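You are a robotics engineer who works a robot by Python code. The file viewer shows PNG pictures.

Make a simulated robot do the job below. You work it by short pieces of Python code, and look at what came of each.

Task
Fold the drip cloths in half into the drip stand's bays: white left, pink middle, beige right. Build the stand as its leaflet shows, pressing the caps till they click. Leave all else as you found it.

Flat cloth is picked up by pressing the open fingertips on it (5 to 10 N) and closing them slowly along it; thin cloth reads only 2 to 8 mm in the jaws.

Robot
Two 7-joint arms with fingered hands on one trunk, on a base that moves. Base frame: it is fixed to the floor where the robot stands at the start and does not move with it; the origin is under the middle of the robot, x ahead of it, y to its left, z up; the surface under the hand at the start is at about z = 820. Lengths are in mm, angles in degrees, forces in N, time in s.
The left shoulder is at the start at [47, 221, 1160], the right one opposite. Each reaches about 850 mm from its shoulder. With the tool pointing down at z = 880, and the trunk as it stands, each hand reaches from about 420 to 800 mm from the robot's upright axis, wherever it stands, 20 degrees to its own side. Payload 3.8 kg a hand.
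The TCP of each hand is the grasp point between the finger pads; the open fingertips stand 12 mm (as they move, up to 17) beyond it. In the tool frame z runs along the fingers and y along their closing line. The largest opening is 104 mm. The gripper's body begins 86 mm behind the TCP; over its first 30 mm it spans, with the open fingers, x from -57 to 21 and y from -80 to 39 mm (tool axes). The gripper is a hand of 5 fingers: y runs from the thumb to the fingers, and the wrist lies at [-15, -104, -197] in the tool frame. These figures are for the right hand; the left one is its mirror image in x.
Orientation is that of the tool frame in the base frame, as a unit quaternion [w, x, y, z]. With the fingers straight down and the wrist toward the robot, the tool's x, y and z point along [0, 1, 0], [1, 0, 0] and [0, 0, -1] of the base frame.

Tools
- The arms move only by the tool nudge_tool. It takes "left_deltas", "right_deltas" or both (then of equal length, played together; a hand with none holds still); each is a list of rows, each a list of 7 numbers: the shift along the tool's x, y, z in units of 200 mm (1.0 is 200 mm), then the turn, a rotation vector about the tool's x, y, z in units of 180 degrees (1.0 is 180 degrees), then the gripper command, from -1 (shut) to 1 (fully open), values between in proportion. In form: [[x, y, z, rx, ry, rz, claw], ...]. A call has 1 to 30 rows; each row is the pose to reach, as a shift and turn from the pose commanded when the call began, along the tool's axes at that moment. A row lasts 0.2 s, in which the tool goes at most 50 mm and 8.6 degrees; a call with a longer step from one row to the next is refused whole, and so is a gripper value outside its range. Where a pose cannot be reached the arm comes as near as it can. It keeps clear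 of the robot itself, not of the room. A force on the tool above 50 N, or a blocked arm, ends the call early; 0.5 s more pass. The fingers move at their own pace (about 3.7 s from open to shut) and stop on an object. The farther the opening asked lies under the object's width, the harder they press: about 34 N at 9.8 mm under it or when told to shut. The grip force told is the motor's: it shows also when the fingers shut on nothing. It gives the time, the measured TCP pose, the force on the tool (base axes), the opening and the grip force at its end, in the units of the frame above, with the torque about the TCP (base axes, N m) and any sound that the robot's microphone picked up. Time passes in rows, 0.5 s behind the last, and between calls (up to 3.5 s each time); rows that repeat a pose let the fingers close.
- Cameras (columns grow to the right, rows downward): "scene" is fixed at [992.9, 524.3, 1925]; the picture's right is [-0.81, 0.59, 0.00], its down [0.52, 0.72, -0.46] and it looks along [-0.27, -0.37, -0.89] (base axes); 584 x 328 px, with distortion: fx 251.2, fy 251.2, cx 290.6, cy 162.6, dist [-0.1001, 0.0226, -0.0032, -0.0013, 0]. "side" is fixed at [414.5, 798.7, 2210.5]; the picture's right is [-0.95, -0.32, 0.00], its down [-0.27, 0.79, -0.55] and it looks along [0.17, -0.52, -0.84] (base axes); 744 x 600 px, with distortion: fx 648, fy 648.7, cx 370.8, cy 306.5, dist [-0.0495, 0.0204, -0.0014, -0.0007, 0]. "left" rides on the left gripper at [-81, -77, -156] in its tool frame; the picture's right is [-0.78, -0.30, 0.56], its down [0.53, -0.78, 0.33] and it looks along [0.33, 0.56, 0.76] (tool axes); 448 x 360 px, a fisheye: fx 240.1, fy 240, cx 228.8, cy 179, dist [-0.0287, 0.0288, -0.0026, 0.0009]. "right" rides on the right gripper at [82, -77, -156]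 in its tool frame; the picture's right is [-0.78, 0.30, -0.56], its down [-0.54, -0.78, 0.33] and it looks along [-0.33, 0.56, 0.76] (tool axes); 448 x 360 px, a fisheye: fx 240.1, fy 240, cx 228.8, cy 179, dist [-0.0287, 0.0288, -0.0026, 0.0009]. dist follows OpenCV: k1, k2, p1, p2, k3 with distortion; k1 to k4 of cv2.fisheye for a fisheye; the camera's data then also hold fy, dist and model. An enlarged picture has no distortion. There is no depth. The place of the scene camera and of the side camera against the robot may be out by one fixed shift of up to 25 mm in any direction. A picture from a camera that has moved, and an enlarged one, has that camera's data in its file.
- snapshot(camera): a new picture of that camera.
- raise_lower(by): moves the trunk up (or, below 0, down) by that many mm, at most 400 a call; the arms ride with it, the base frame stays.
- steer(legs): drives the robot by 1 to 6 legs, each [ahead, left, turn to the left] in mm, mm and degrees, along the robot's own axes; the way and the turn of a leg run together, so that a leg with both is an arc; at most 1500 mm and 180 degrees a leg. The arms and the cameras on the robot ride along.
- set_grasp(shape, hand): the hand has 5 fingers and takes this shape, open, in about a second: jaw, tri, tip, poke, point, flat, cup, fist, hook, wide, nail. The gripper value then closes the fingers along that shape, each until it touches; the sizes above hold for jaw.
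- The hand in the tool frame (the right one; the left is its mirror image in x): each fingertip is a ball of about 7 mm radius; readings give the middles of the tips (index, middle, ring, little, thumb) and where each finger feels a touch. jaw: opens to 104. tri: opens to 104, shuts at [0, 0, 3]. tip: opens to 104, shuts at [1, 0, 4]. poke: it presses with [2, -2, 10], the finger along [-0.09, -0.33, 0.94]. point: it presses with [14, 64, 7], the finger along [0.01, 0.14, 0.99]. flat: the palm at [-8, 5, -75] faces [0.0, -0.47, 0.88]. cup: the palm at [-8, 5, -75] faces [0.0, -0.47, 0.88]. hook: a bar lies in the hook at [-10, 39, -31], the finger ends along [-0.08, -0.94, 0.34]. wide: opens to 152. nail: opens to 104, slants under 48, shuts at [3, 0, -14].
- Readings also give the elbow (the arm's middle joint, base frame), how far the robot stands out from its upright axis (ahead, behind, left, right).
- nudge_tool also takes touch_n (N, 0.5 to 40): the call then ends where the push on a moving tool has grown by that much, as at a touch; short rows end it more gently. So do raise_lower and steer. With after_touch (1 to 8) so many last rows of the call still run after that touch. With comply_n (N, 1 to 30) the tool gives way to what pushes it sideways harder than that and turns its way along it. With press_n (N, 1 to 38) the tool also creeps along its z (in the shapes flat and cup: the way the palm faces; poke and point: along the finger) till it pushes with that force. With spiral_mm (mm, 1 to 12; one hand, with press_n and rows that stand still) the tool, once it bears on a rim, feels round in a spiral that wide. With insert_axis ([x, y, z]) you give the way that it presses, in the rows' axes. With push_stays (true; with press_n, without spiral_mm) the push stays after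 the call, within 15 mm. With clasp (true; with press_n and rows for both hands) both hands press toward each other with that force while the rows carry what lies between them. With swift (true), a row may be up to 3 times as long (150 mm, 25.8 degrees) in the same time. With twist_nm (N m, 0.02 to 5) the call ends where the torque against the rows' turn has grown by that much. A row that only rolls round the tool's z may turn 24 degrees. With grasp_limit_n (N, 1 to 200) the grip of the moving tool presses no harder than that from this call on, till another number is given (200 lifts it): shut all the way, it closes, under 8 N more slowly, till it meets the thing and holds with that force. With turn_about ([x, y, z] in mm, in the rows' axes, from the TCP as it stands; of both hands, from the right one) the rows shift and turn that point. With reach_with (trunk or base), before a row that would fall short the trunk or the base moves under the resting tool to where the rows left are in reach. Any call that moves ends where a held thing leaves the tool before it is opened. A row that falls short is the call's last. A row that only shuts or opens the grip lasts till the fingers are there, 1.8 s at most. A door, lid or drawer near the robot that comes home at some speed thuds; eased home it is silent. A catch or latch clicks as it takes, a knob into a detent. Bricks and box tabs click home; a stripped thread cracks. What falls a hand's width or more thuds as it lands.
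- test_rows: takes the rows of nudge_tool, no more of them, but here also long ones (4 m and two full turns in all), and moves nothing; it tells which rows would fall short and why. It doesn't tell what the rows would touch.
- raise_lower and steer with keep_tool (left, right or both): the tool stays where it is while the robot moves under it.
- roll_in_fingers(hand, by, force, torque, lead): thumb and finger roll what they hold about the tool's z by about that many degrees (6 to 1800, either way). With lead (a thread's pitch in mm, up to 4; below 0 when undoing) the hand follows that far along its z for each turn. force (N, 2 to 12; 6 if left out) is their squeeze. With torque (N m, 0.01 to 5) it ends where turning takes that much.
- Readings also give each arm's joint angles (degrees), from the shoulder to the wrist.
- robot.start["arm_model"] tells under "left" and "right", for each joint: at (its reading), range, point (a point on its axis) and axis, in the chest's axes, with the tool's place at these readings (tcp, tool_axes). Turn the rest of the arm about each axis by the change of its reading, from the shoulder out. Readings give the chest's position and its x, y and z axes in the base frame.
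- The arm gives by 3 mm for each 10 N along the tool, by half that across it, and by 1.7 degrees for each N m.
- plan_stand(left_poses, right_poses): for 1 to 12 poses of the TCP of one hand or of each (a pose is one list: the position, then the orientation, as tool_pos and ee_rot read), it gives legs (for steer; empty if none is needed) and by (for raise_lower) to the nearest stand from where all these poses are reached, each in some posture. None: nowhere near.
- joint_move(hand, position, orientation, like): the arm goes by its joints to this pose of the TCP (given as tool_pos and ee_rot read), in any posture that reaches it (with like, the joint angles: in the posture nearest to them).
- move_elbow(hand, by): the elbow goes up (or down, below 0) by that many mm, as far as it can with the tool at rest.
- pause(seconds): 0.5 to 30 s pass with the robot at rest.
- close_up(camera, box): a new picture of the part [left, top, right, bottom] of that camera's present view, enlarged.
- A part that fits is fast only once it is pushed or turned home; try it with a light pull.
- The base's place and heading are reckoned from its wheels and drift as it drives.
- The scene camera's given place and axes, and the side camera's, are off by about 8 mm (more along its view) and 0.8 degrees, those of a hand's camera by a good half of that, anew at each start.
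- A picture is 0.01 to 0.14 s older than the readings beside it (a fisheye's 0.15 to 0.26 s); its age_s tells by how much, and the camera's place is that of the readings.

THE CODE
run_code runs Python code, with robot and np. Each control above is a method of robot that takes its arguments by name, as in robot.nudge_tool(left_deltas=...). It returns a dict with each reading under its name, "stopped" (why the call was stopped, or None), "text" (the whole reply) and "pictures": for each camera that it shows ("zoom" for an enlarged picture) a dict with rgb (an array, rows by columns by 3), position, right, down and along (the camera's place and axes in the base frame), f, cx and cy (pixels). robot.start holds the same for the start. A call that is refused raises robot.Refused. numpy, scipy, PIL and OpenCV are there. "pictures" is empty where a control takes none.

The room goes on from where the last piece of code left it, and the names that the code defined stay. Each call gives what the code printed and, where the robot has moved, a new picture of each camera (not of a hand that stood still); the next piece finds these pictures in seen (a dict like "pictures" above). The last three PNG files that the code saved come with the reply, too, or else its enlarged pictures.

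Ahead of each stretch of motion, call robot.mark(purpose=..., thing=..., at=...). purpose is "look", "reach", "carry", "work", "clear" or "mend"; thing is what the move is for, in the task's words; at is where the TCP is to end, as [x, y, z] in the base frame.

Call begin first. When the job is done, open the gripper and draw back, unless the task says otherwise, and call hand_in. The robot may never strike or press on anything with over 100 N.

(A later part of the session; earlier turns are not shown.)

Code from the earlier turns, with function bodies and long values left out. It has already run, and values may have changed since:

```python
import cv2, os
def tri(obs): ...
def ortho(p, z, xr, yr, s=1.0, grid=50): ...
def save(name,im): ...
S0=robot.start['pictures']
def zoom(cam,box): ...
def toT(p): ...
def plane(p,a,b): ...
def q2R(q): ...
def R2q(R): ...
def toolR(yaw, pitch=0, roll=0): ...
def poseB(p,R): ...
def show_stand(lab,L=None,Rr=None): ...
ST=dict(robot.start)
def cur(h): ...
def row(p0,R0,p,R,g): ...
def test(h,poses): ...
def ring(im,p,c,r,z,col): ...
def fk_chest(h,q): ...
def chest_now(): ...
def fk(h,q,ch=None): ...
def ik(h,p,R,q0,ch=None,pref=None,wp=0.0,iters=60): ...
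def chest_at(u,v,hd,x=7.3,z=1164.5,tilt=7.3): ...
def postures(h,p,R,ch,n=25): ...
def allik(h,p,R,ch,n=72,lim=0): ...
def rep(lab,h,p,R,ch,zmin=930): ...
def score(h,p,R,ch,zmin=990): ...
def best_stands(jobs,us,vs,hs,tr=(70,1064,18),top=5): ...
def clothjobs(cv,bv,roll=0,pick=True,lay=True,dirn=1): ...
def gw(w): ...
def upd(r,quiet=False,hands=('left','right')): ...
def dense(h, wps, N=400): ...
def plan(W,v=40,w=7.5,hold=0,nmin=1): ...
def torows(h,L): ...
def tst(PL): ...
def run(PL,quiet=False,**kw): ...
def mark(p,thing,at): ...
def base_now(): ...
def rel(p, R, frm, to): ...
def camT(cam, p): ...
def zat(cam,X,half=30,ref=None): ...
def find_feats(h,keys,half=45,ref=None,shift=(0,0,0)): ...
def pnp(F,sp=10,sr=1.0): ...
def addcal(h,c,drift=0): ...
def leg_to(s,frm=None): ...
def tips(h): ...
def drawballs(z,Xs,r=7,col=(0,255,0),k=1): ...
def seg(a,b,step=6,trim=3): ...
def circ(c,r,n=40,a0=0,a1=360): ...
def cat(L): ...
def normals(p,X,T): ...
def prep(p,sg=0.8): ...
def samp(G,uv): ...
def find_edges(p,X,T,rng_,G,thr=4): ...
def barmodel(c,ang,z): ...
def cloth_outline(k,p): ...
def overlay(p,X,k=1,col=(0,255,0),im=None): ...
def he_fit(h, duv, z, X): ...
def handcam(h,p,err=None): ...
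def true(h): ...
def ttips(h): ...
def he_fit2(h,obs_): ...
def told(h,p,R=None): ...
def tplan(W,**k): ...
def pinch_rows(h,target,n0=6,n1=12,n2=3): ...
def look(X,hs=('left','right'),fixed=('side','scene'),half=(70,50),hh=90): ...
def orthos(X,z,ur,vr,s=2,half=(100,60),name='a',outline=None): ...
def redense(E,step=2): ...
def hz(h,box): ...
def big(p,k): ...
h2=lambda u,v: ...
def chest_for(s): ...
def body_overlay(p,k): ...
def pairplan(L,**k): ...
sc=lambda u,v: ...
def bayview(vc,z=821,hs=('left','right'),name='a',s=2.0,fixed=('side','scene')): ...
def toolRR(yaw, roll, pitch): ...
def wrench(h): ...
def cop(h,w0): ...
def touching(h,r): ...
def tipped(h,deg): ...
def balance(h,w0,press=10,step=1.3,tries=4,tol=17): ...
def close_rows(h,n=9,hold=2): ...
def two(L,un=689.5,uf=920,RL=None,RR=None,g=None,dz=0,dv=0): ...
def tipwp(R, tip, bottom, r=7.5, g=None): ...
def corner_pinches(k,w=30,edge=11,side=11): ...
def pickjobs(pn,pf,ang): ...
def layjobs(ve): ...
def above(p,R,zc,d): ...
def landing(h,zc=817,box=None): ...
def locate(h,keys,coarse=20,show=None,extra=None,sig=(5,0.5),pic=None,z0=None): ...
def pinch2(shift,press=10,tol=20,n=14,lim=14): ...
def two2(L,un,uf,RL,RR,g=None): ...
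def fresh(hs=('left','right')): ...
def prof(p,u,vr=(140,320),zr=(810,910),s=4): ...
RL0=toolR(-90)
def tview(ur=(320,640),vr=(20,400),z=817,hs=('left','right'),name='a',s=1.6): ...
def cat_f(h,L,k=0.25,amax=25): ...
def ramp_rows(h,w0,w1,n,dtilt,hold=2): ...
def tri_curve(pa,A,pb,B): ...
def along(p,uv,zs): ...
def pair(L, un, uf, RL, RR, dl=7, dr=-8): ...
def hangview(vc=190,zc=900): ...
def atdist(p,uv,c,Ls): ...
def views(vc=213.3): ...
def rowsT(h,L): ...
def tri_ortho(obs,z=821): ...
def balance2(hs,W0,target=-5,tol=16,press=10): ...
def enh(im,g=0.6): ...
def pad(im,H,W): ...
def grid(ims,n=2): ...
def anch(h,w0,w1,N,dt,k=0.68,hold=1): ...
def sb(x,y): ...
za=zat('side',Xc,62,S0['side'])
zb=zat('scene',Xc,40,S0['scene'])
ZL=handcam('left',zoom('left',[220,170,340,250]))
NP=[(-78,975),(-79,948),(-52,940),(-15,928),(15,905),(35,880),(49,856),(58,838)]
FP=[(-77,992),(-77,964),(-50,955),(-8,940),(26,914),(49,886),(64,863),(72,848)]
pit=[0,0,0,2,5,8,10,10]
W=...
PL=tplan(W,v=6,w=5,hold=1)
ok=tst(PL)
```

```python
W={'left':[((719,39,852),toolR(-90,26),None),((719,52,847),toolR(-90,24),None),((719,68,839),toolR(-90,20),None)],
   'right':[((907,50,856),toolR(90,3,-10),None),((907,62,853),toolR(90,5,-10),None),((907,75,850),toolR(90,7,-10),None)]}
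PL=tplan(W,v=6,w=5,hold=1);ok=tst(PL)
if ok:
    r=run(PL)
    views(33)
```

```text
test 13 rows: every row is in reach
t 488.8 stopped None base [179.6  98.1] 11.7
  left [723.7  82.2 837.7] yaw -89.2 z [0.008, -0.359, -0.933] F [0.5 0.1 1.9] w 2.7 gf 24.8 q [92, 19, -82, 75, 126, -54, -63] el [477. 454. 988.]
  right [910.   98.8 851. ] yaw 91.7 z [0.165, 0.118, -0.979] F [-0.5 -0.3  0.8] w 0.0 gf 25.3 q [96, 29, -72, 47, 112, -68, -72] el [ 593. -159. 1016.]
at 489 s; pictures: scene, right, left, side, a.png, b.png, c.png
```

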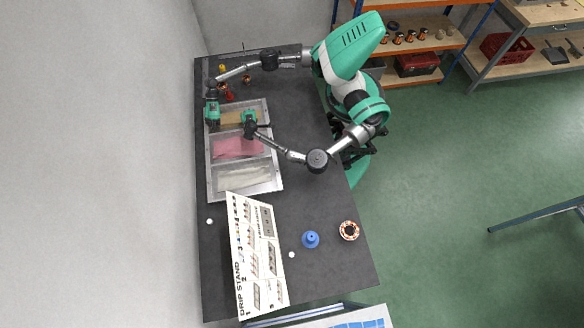

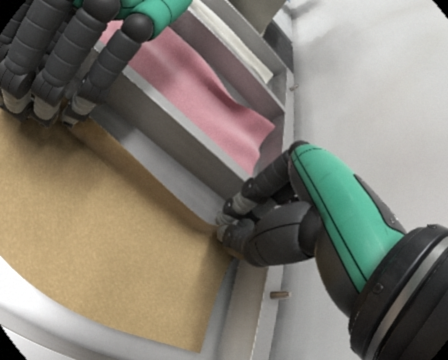

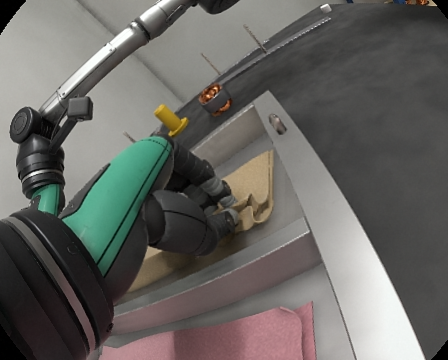

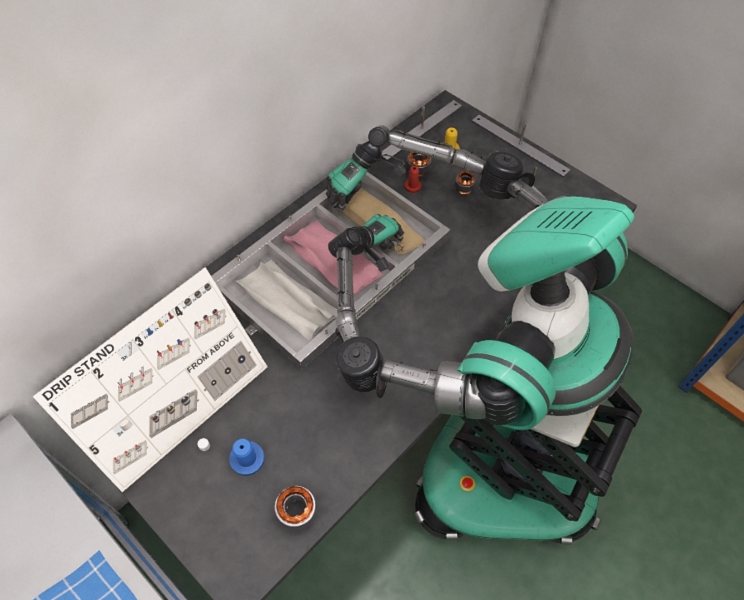

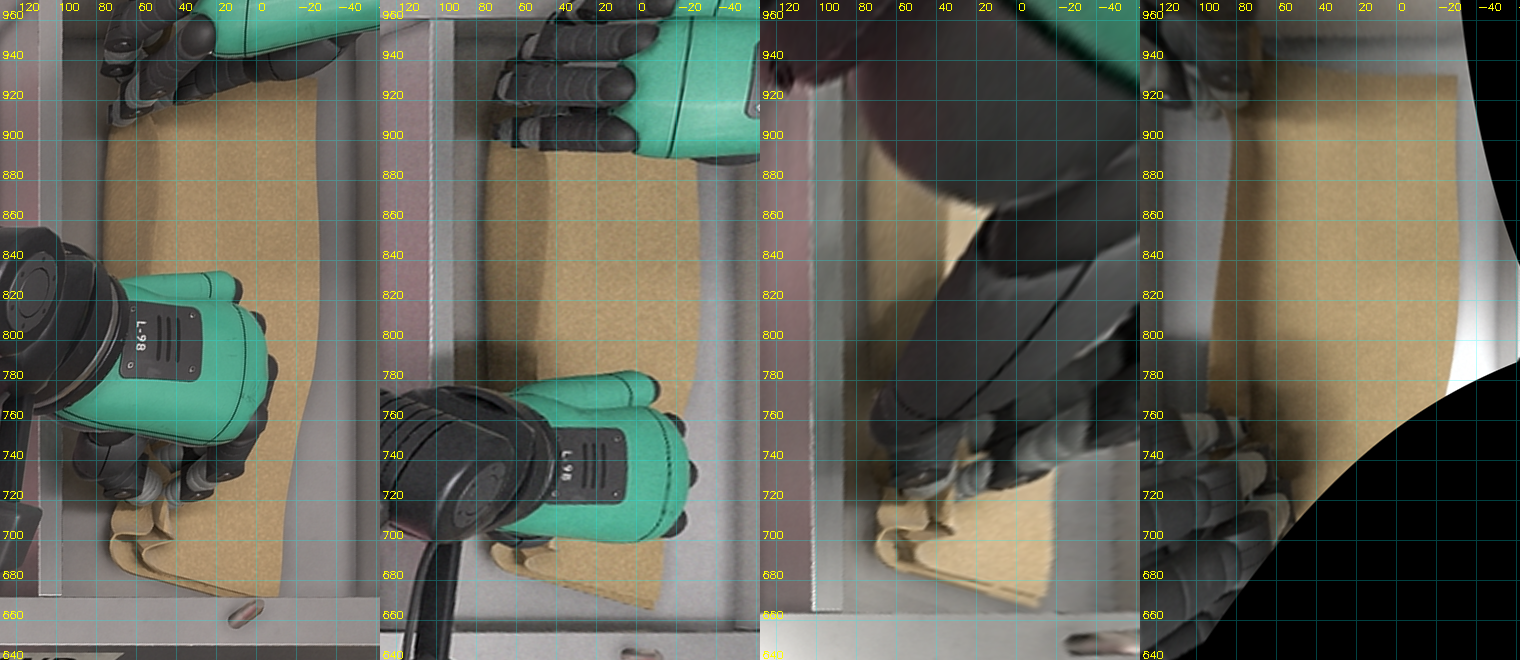

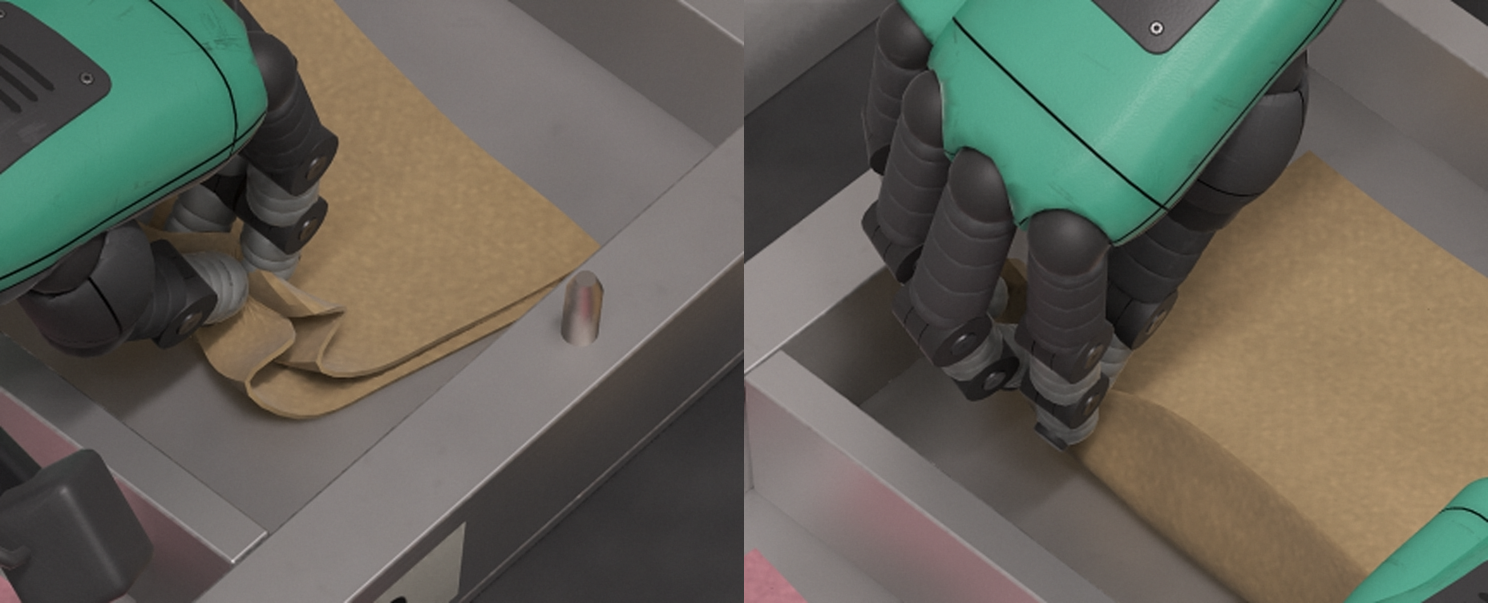

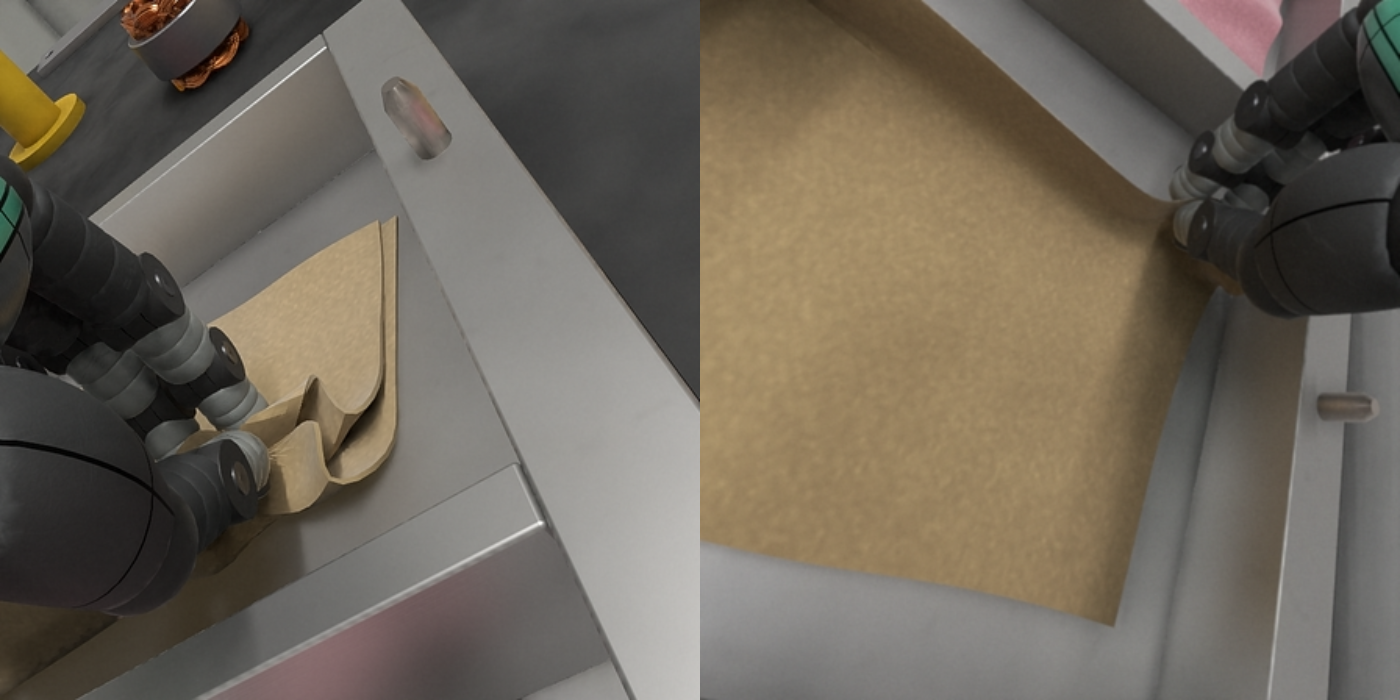

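```python
mark('clear','beige cloth',(900,90,900))
W={'left':[((719,72,841),toolR(-90,16),gw(9)),((719,75,843),toolR(-90,12),gw(18)),((719,85,850),toolR(-90,6),gw(18)),((719,92,865),toolR(-90,3),gw(18)),((716,94,900),toolR(-90,0),gw(18))],
   'right':[((907,75,851),toolR(90,8,-10),gw(7)),((907,76,852),toolR(90,10,-10),gw(14)),((907,87,857),toolR(90,12,-10),gw(14)),((906,93,870),toolR(90,10,-10),gw(14)),((900,92,905),toolR(90,5,-10),gw(14))]}
p0={h:true(h) for h in W}
PL={}
A=tplan({h:W[h][:2] for h in W},v=2,w=2,hold=2,nmin=5)
r=run(A,quiet=True);print(r['stopped'],ST['left_grip_width'],ST['right_grip_width'])
r=run(tplan({h:W[h][2:] for h in W},v=8,hold=0))
views(33)
```

```text
None 16.7 16.1
t 493.0 stopped None base [179.6  98.1] 11.7
  left [720.9 108.  899.6] yaw -89.2 z [0.005, -0.013, -1.0] F [0.4 0.7 0.1] w 17.9 gf 0.1 q [109, 15, -88, 74, 120, -66, -47] el [ 490.  436. 1072.]
  right [902.  116.8 906.4] yaw 91.4 z [0.165, 0.101, -0.981] F [-0.  -0.1  0.4] w 16.1 gf 0.1 q [102, 28, -73, 49, 111, -71, -65] el [ 596. -154. 1043.]
at 493 s; pictures: scene, right, left, side, a.png, b.png, c.png
```

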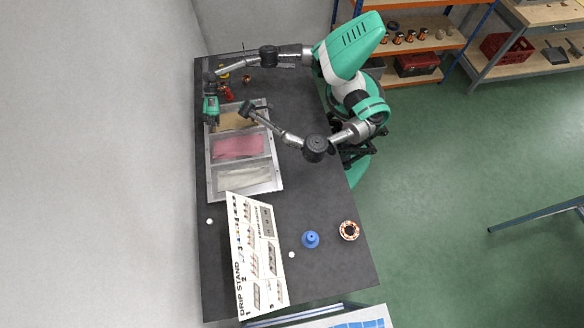

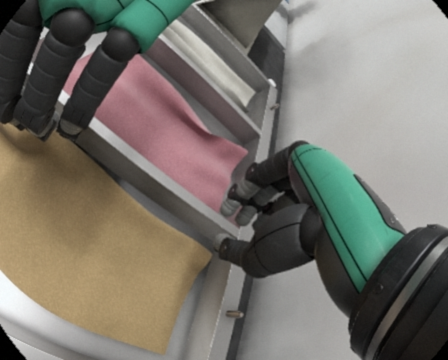

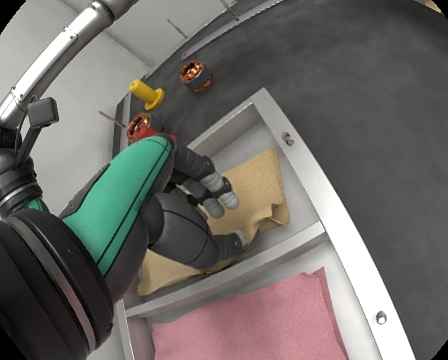

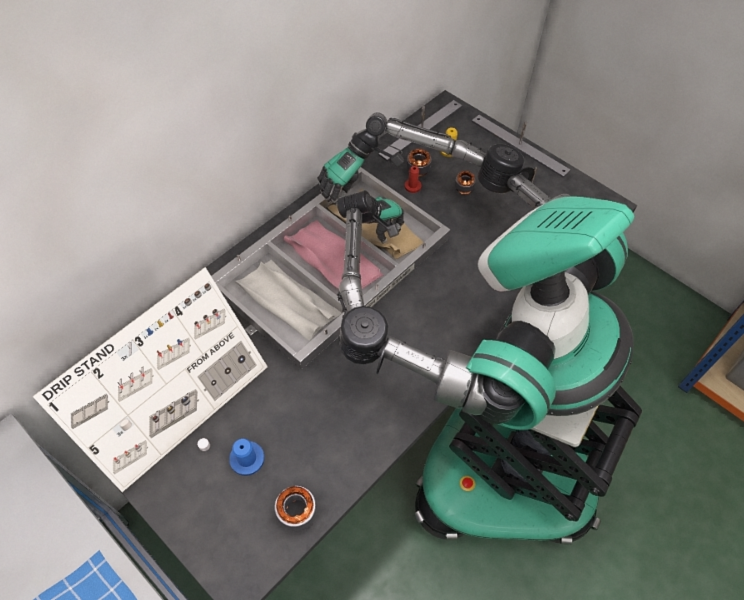

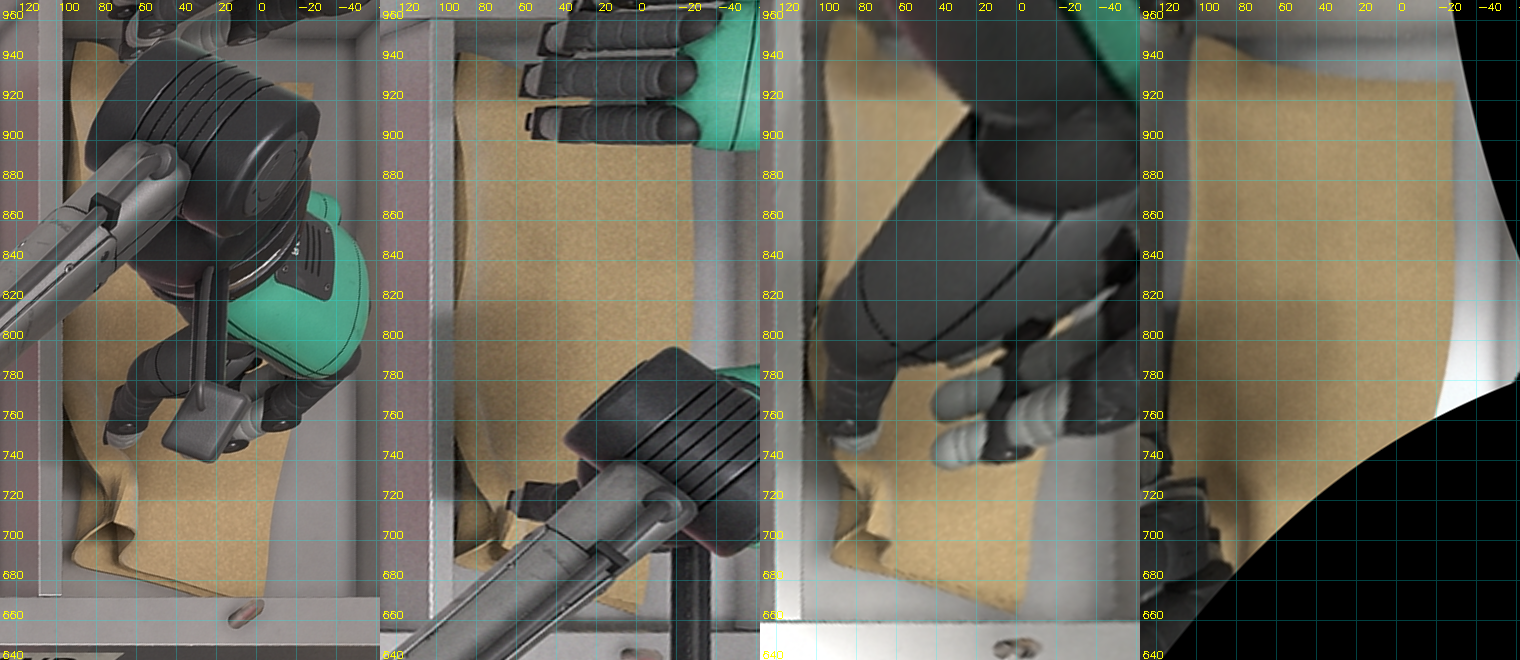

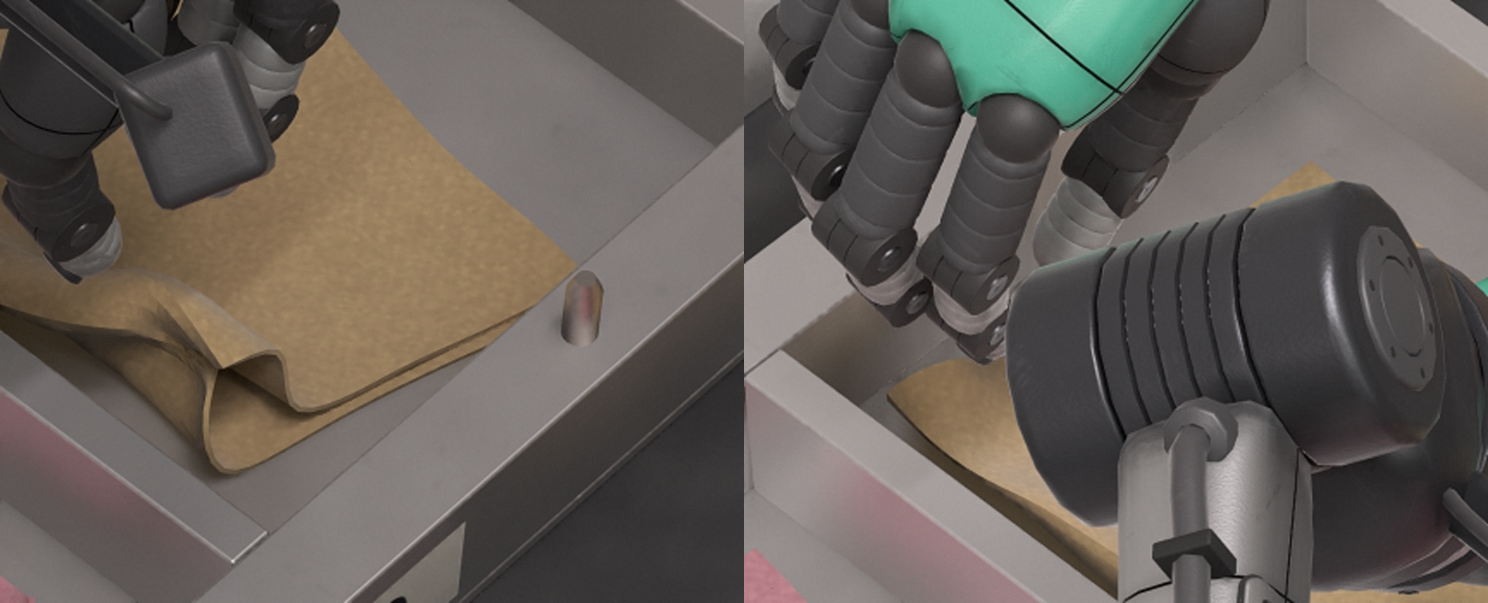

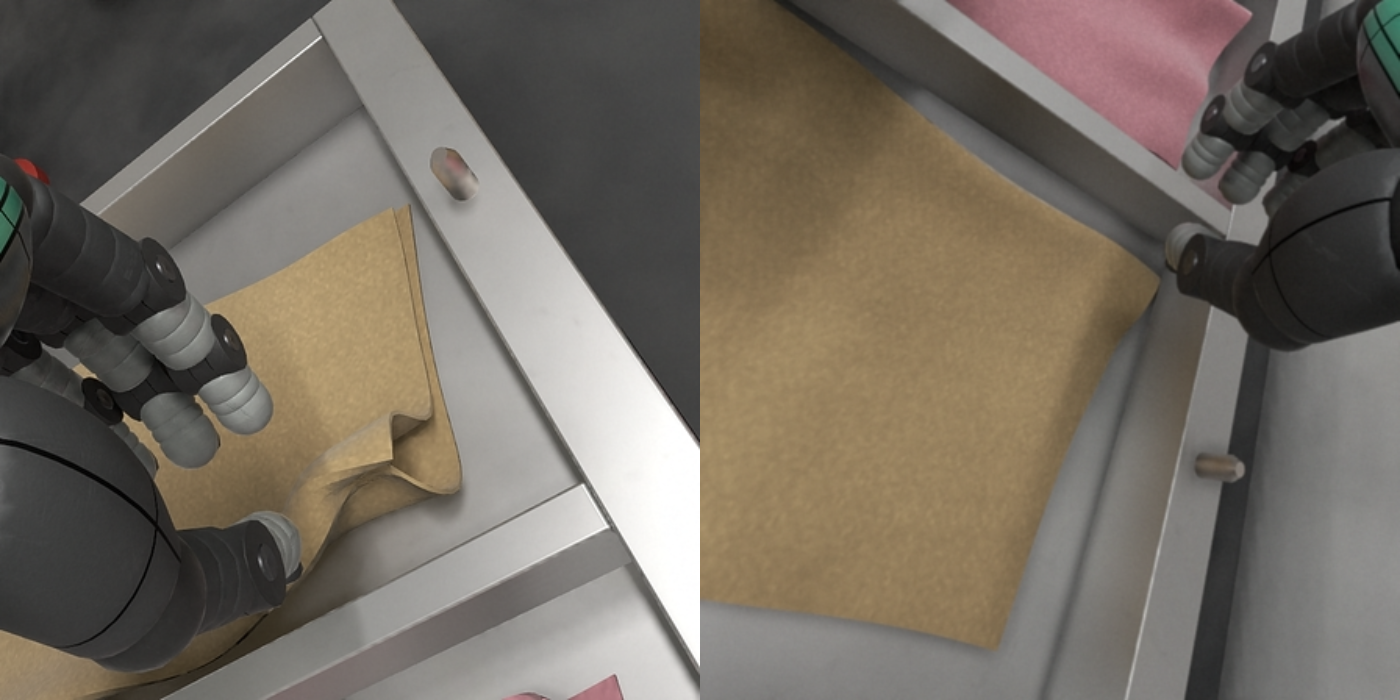

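```python
locate('left',['tray'],3)
Xn=np.array((705,75,835.))
za=zat('side',Xn,22,S0['side']);zb=zat('scene',Xn,16,S0['scene']);ZL=handcam('left',zoom('left',[235,175,305,245]))
save('a',za['rgb']);save('b',cv2.resize(zb['rgb'],None,fx=2,fy=2));save('c',big(ZL,2))
```

```text
left err [ -4.4 -14.   -0.4] [0.42, 0.37, -0.67] pts 231 / 233 med px 0.26 true [716.6  94.  899.2]
at 493 s; pictures: a.png, b.png, c.png
```

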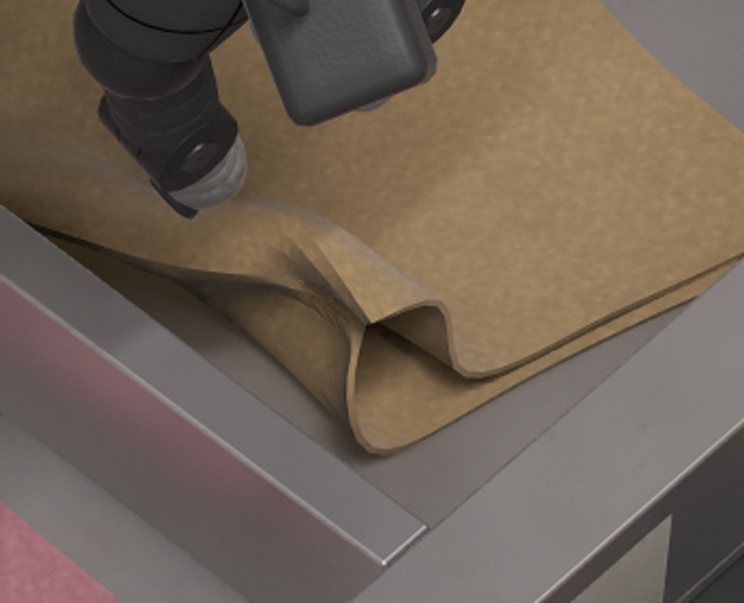

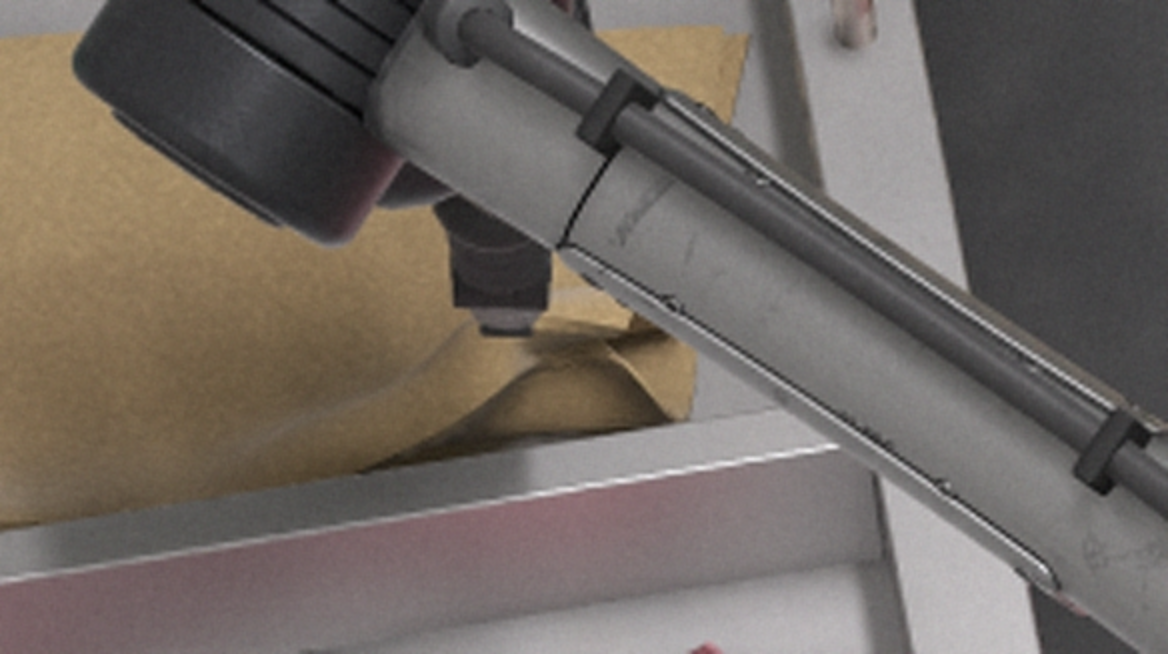

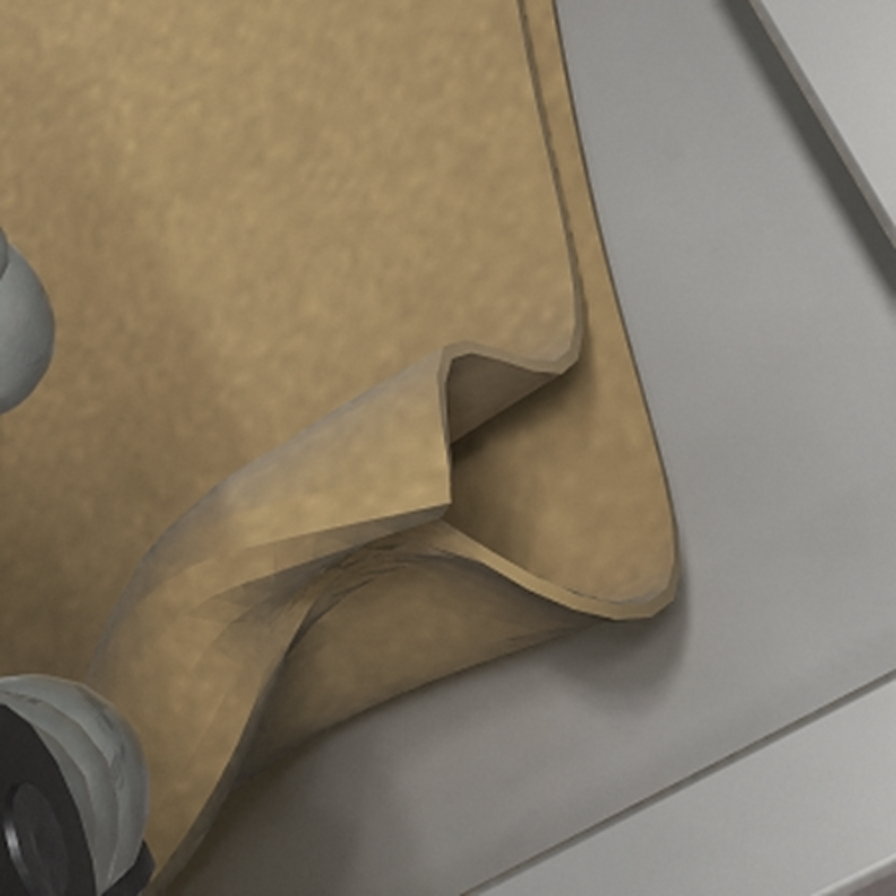

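```python
print('kink',tri([(za,(371,323)),(ZL,(450/2,508/2))]),tri([(za,(371,323)),(ZL,(450/2,508/2)),(zb,(630/2,332/2))]))
print('shoulder',tri([(za,(440,303)),(ZL,(452/2,350/2))]))
print('belly',tri([(za,(372,450)),(ZL,(660/2,610/2))]))
print('foot',tri([(za,(470,376)),(ZL,(572/2,367/2))]))
```

```text
kink (array([697.3,  86.5, 845.6]), [np.float64(0.6525761612478997), np.float64(0.6525761612481591)]) (array([696.5,  87.5, 847.1]), [np.float64(0.7132683985849999), np.float64(0.7929073987756884), np.float64(0.6588012487789354)])
shoulder (array([692.3,  73.7, 843.7]), [np.float64(0.37795441085015513), np.float64(0.3779544108501891)])
belly (array([690.5,  93.5, 822.4]), [np.float64(1.3713867143339267), np.float64(1.3713867143340142)])
foot (array([688.1,  70.5, 823.3]), [np.float64(1.2489974046830694), np.float64(1.248997404683194)])
at 493 s; pictures: none, as the robot has not moved
```

```python
mark('work','beige cloth',(710,90,836))
W={'left':[((712,80,875),RL0,-1.),((710,76,857),RL0,-1.),((710,84,845),RL0,-1.),((710,90,837),RL0,-1.)]}
r=run(tplan(W,v=7,hold=0),grasp_limit_n=6,quiet=True)
p,R=cur('left');r=run({'left':[(p,R,-1.)]*6},press_n=5)
print(np.round(ttips('left'),1).tolist())
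pl,Rl=true('left')
r=run(tplan({'left':[(pl+[0,0,20],RL0,-1.),((700,100,920),RL0,-1.)]},v=15))
views(33)
```

```text
t 497.2 stopped None base [179.6  98.1] 11.7
  left [714.4 103.8 835.4] yaw -89.2 z [0.008, -0.006, -1.0] F [0.  0.2 5.4] w 0.0 gf 6.2 q [105, 15, -92, 76, 116, -60, -48] el [ 491.  439. 1045.]
[[703.4, 87.5, 831.2], [720.5, 88.2, 832.2], [737.8, 90.2, 833.8], [752.9, 87.7, 846.2], [711.2, 94.0, 833.0]]
t 499.2 stopped None base [179.6  98.1] 11.7
  left [703.8 114.5 918.6] yaw -89.8 z [0.009, -0.004, -1.0] F [0.4 1.1 0.2] w 0.0 gf 3.3 q [112, 18, -88, 79, 120, -67, -44] el [ 484.  451. 1081.]
at 499 s; pictures: scene, left, side, a.png, b.png, c.png
```

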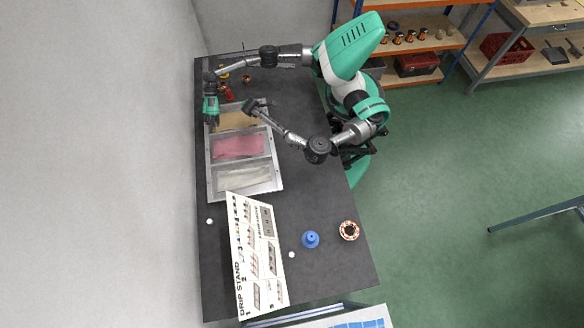

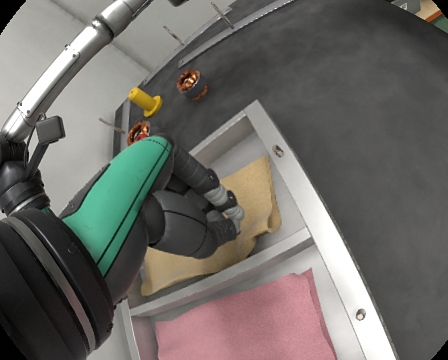

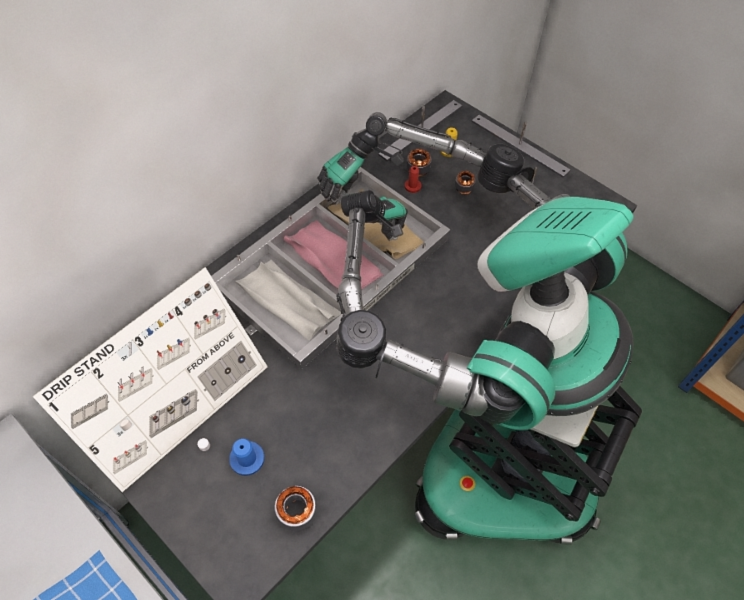

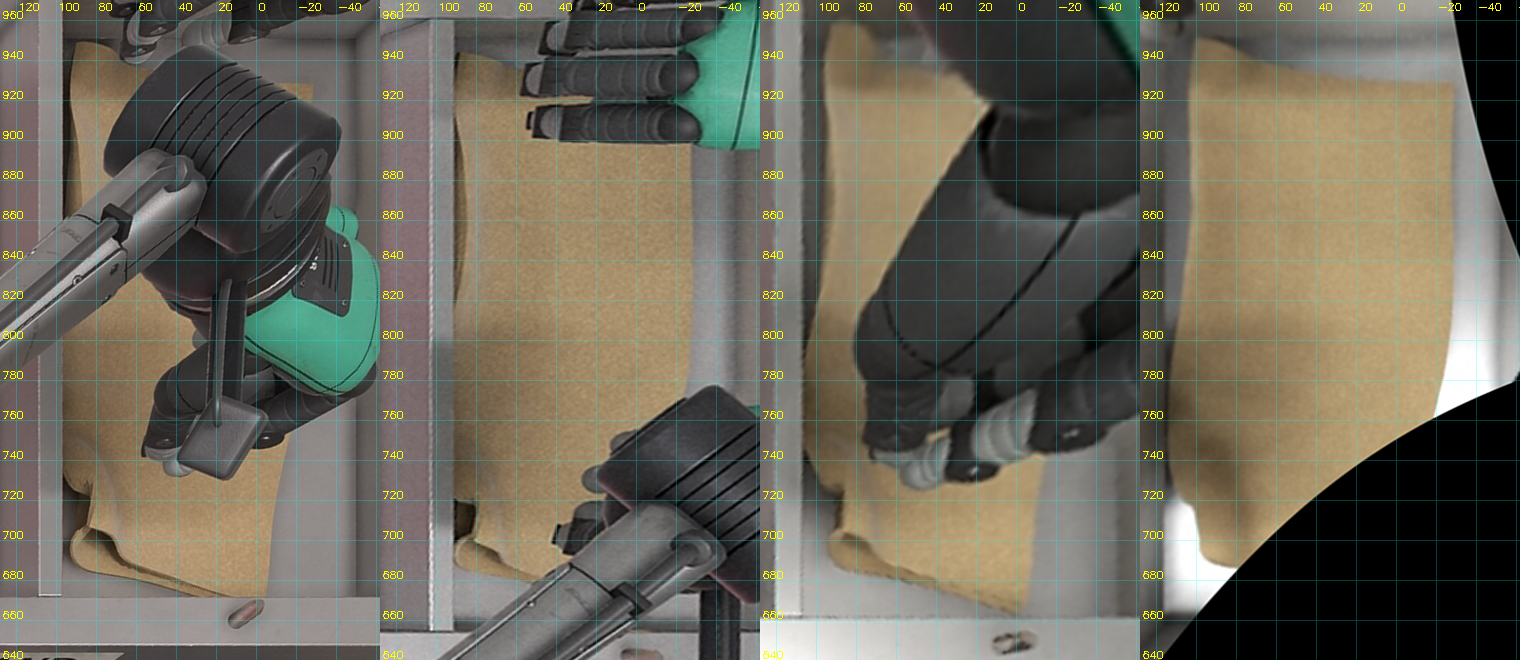

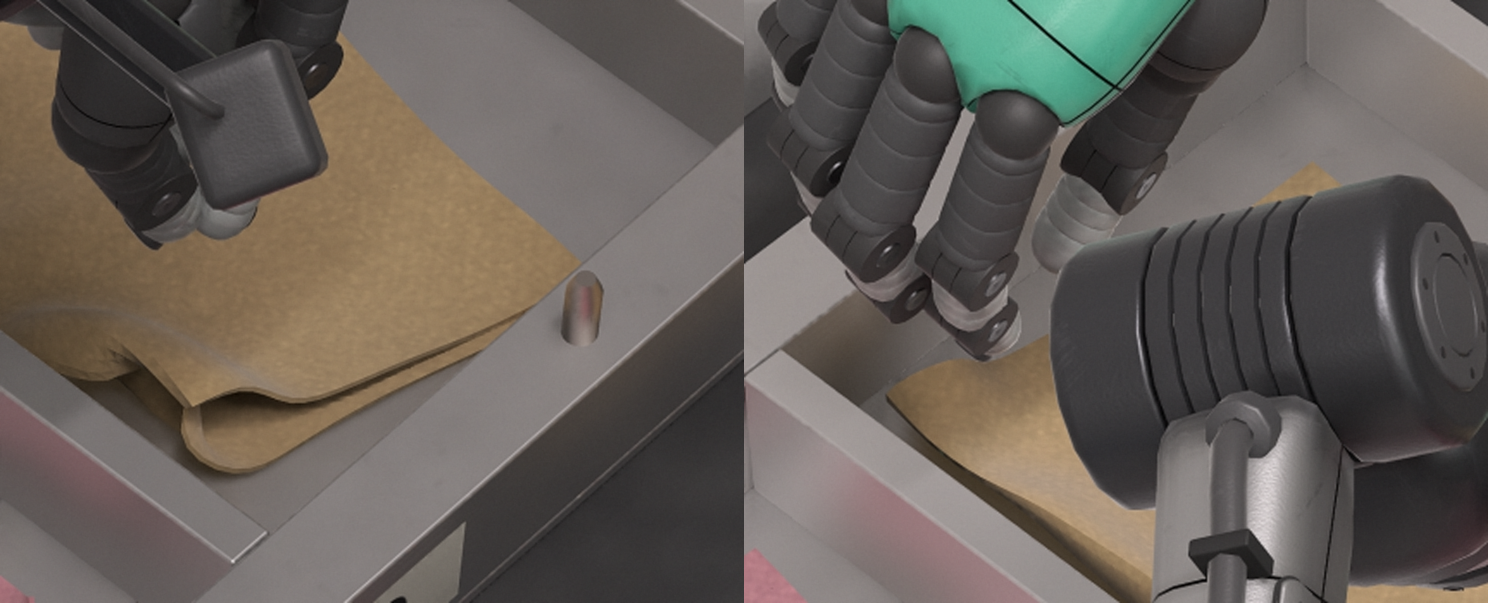

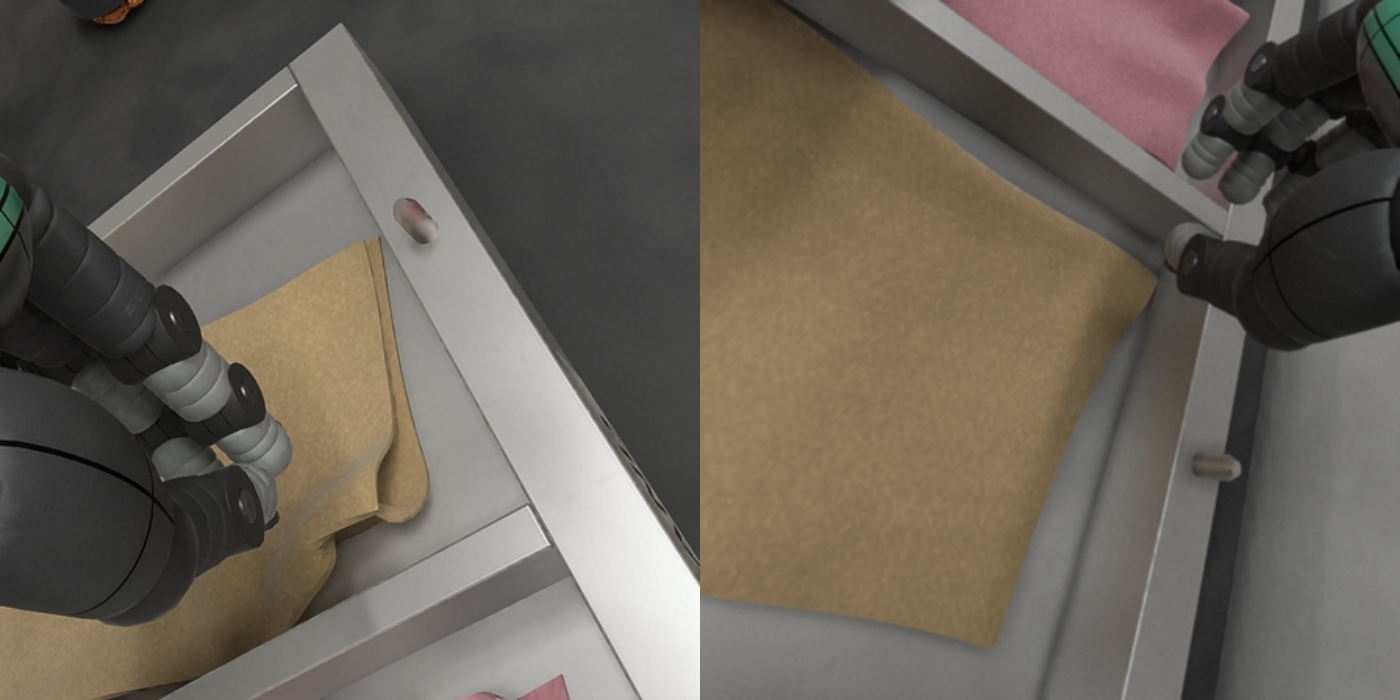

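```python
locate('right',['tray'],3);locate('left',['tray'],3)
Xn=np.array((915,245,835.))
za=zat('side',Xn,26,S0['side']);zb=zat('scene',Xn,18,S0['scene']);ZR=zat('right',Xn,35);ZR=handcam('right',zoom('right',[175,105,275,205]))
save('a',grid([za['rgb'],cv2.resize(ZR['rgb'],(603,603))]));save('b',cv2.resize(zb['rgb'],None,fx=2,fy=2))
ims=[ortho(zat(cam,np.array((804,213,820.)),hf,S0[cam]),821,(620,990),(-80,500),1.3,20) for cam,hf in(('side',135),('scene',90))]
save('c',grid(ims))
```

```text
right err [ -2.7 -23.5  -2. ] [0.02, -0.05, -1.36] pts 367 / 410 med px 0.33 true [899.8  93.1 905.1]
left err [ -4.2 -14.6  -2.1] [0.34, 0.17, -0.6] pts 232 / 232 med px 0.26 true [699.6  99.9 916.5]
at 499 s; pictures: a.png, b.png, c.png
```

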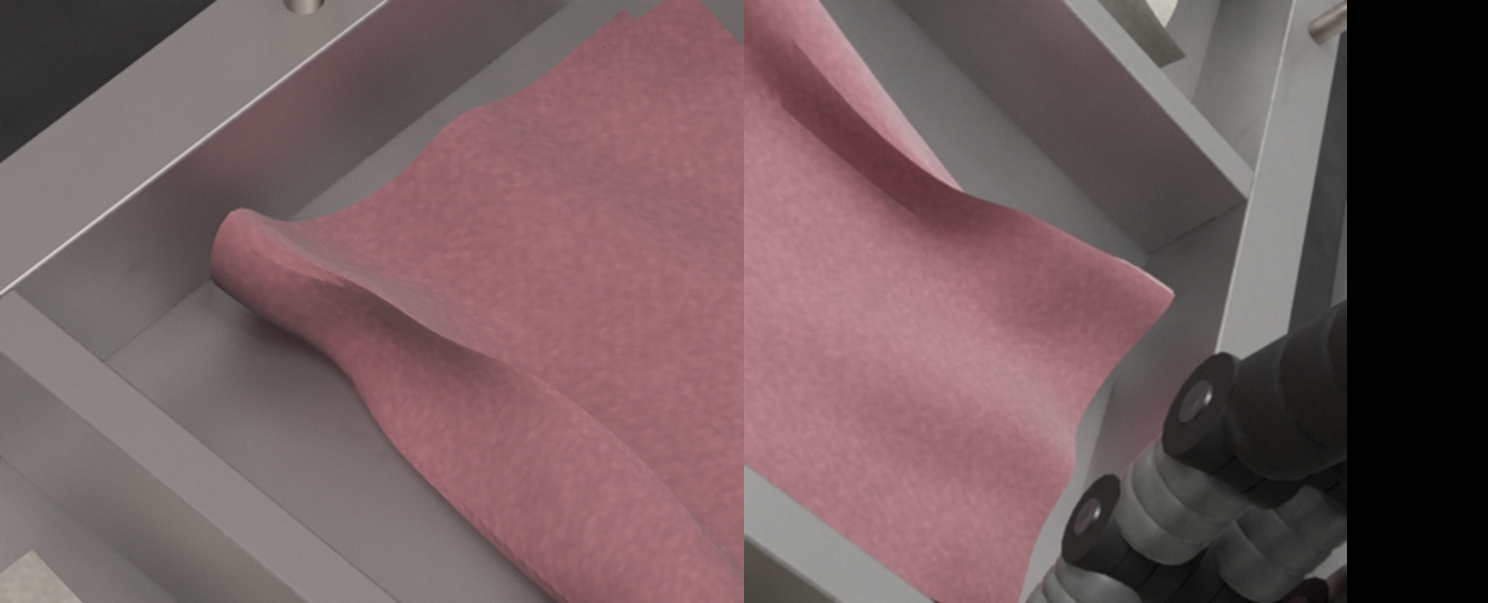

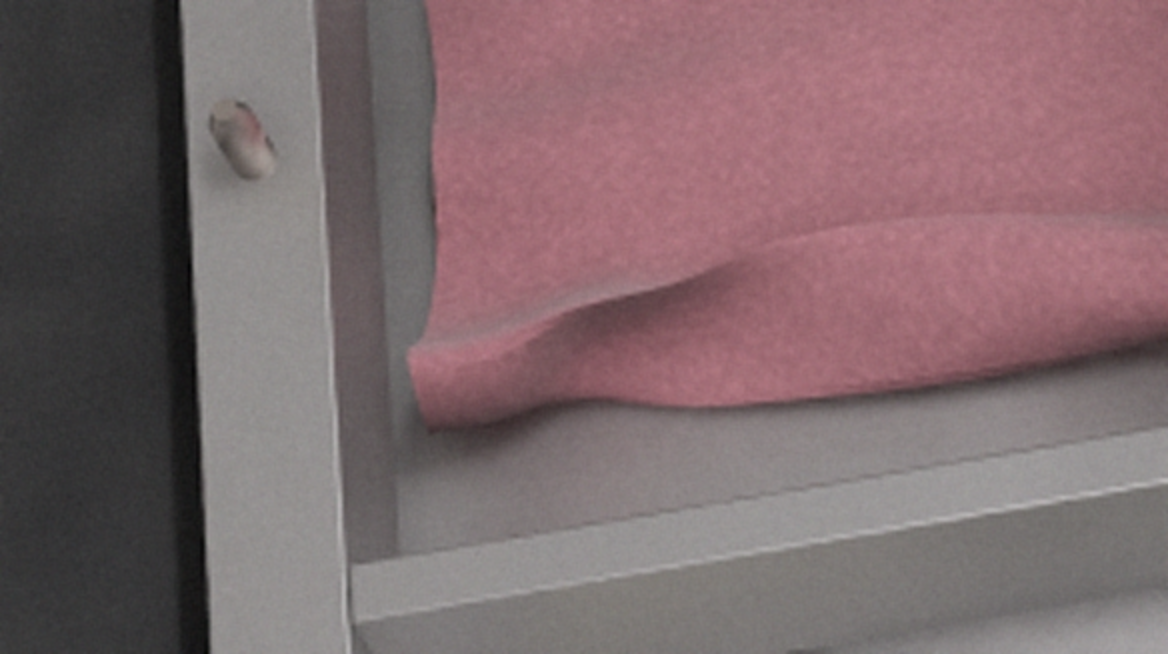

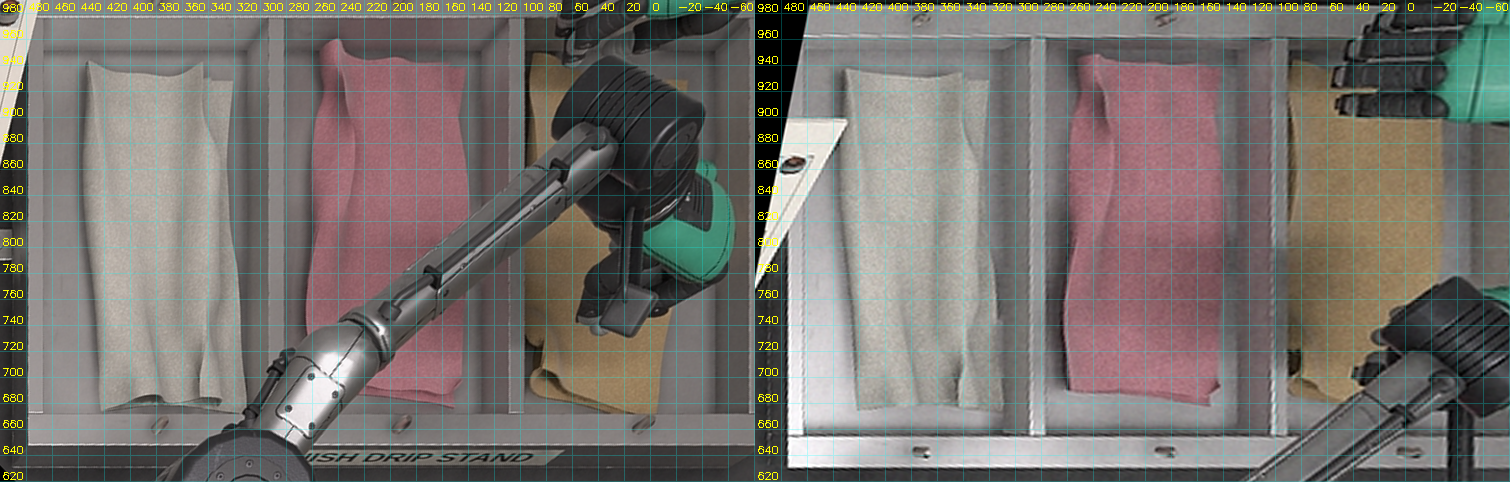

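```python
zs=[zat('side',np.array(X_),hf,S0['side']) for X_,hf in(((915,365,828.),30),((695,360,828.),30))]
zc=[zat('scene',np.array(X_),hf,S0['scene']) for X_,hf in(((905,375,828.),24),((705,370,828.),24))]
save('a',grid([z['rgb'] for z in zs]));save('b',grid([cv2.resize(z['rgb'],None,fx=1.3,fy=1.3) for z in zc]))
```

```text
at 499 s; pictures: a.png, b.png
```

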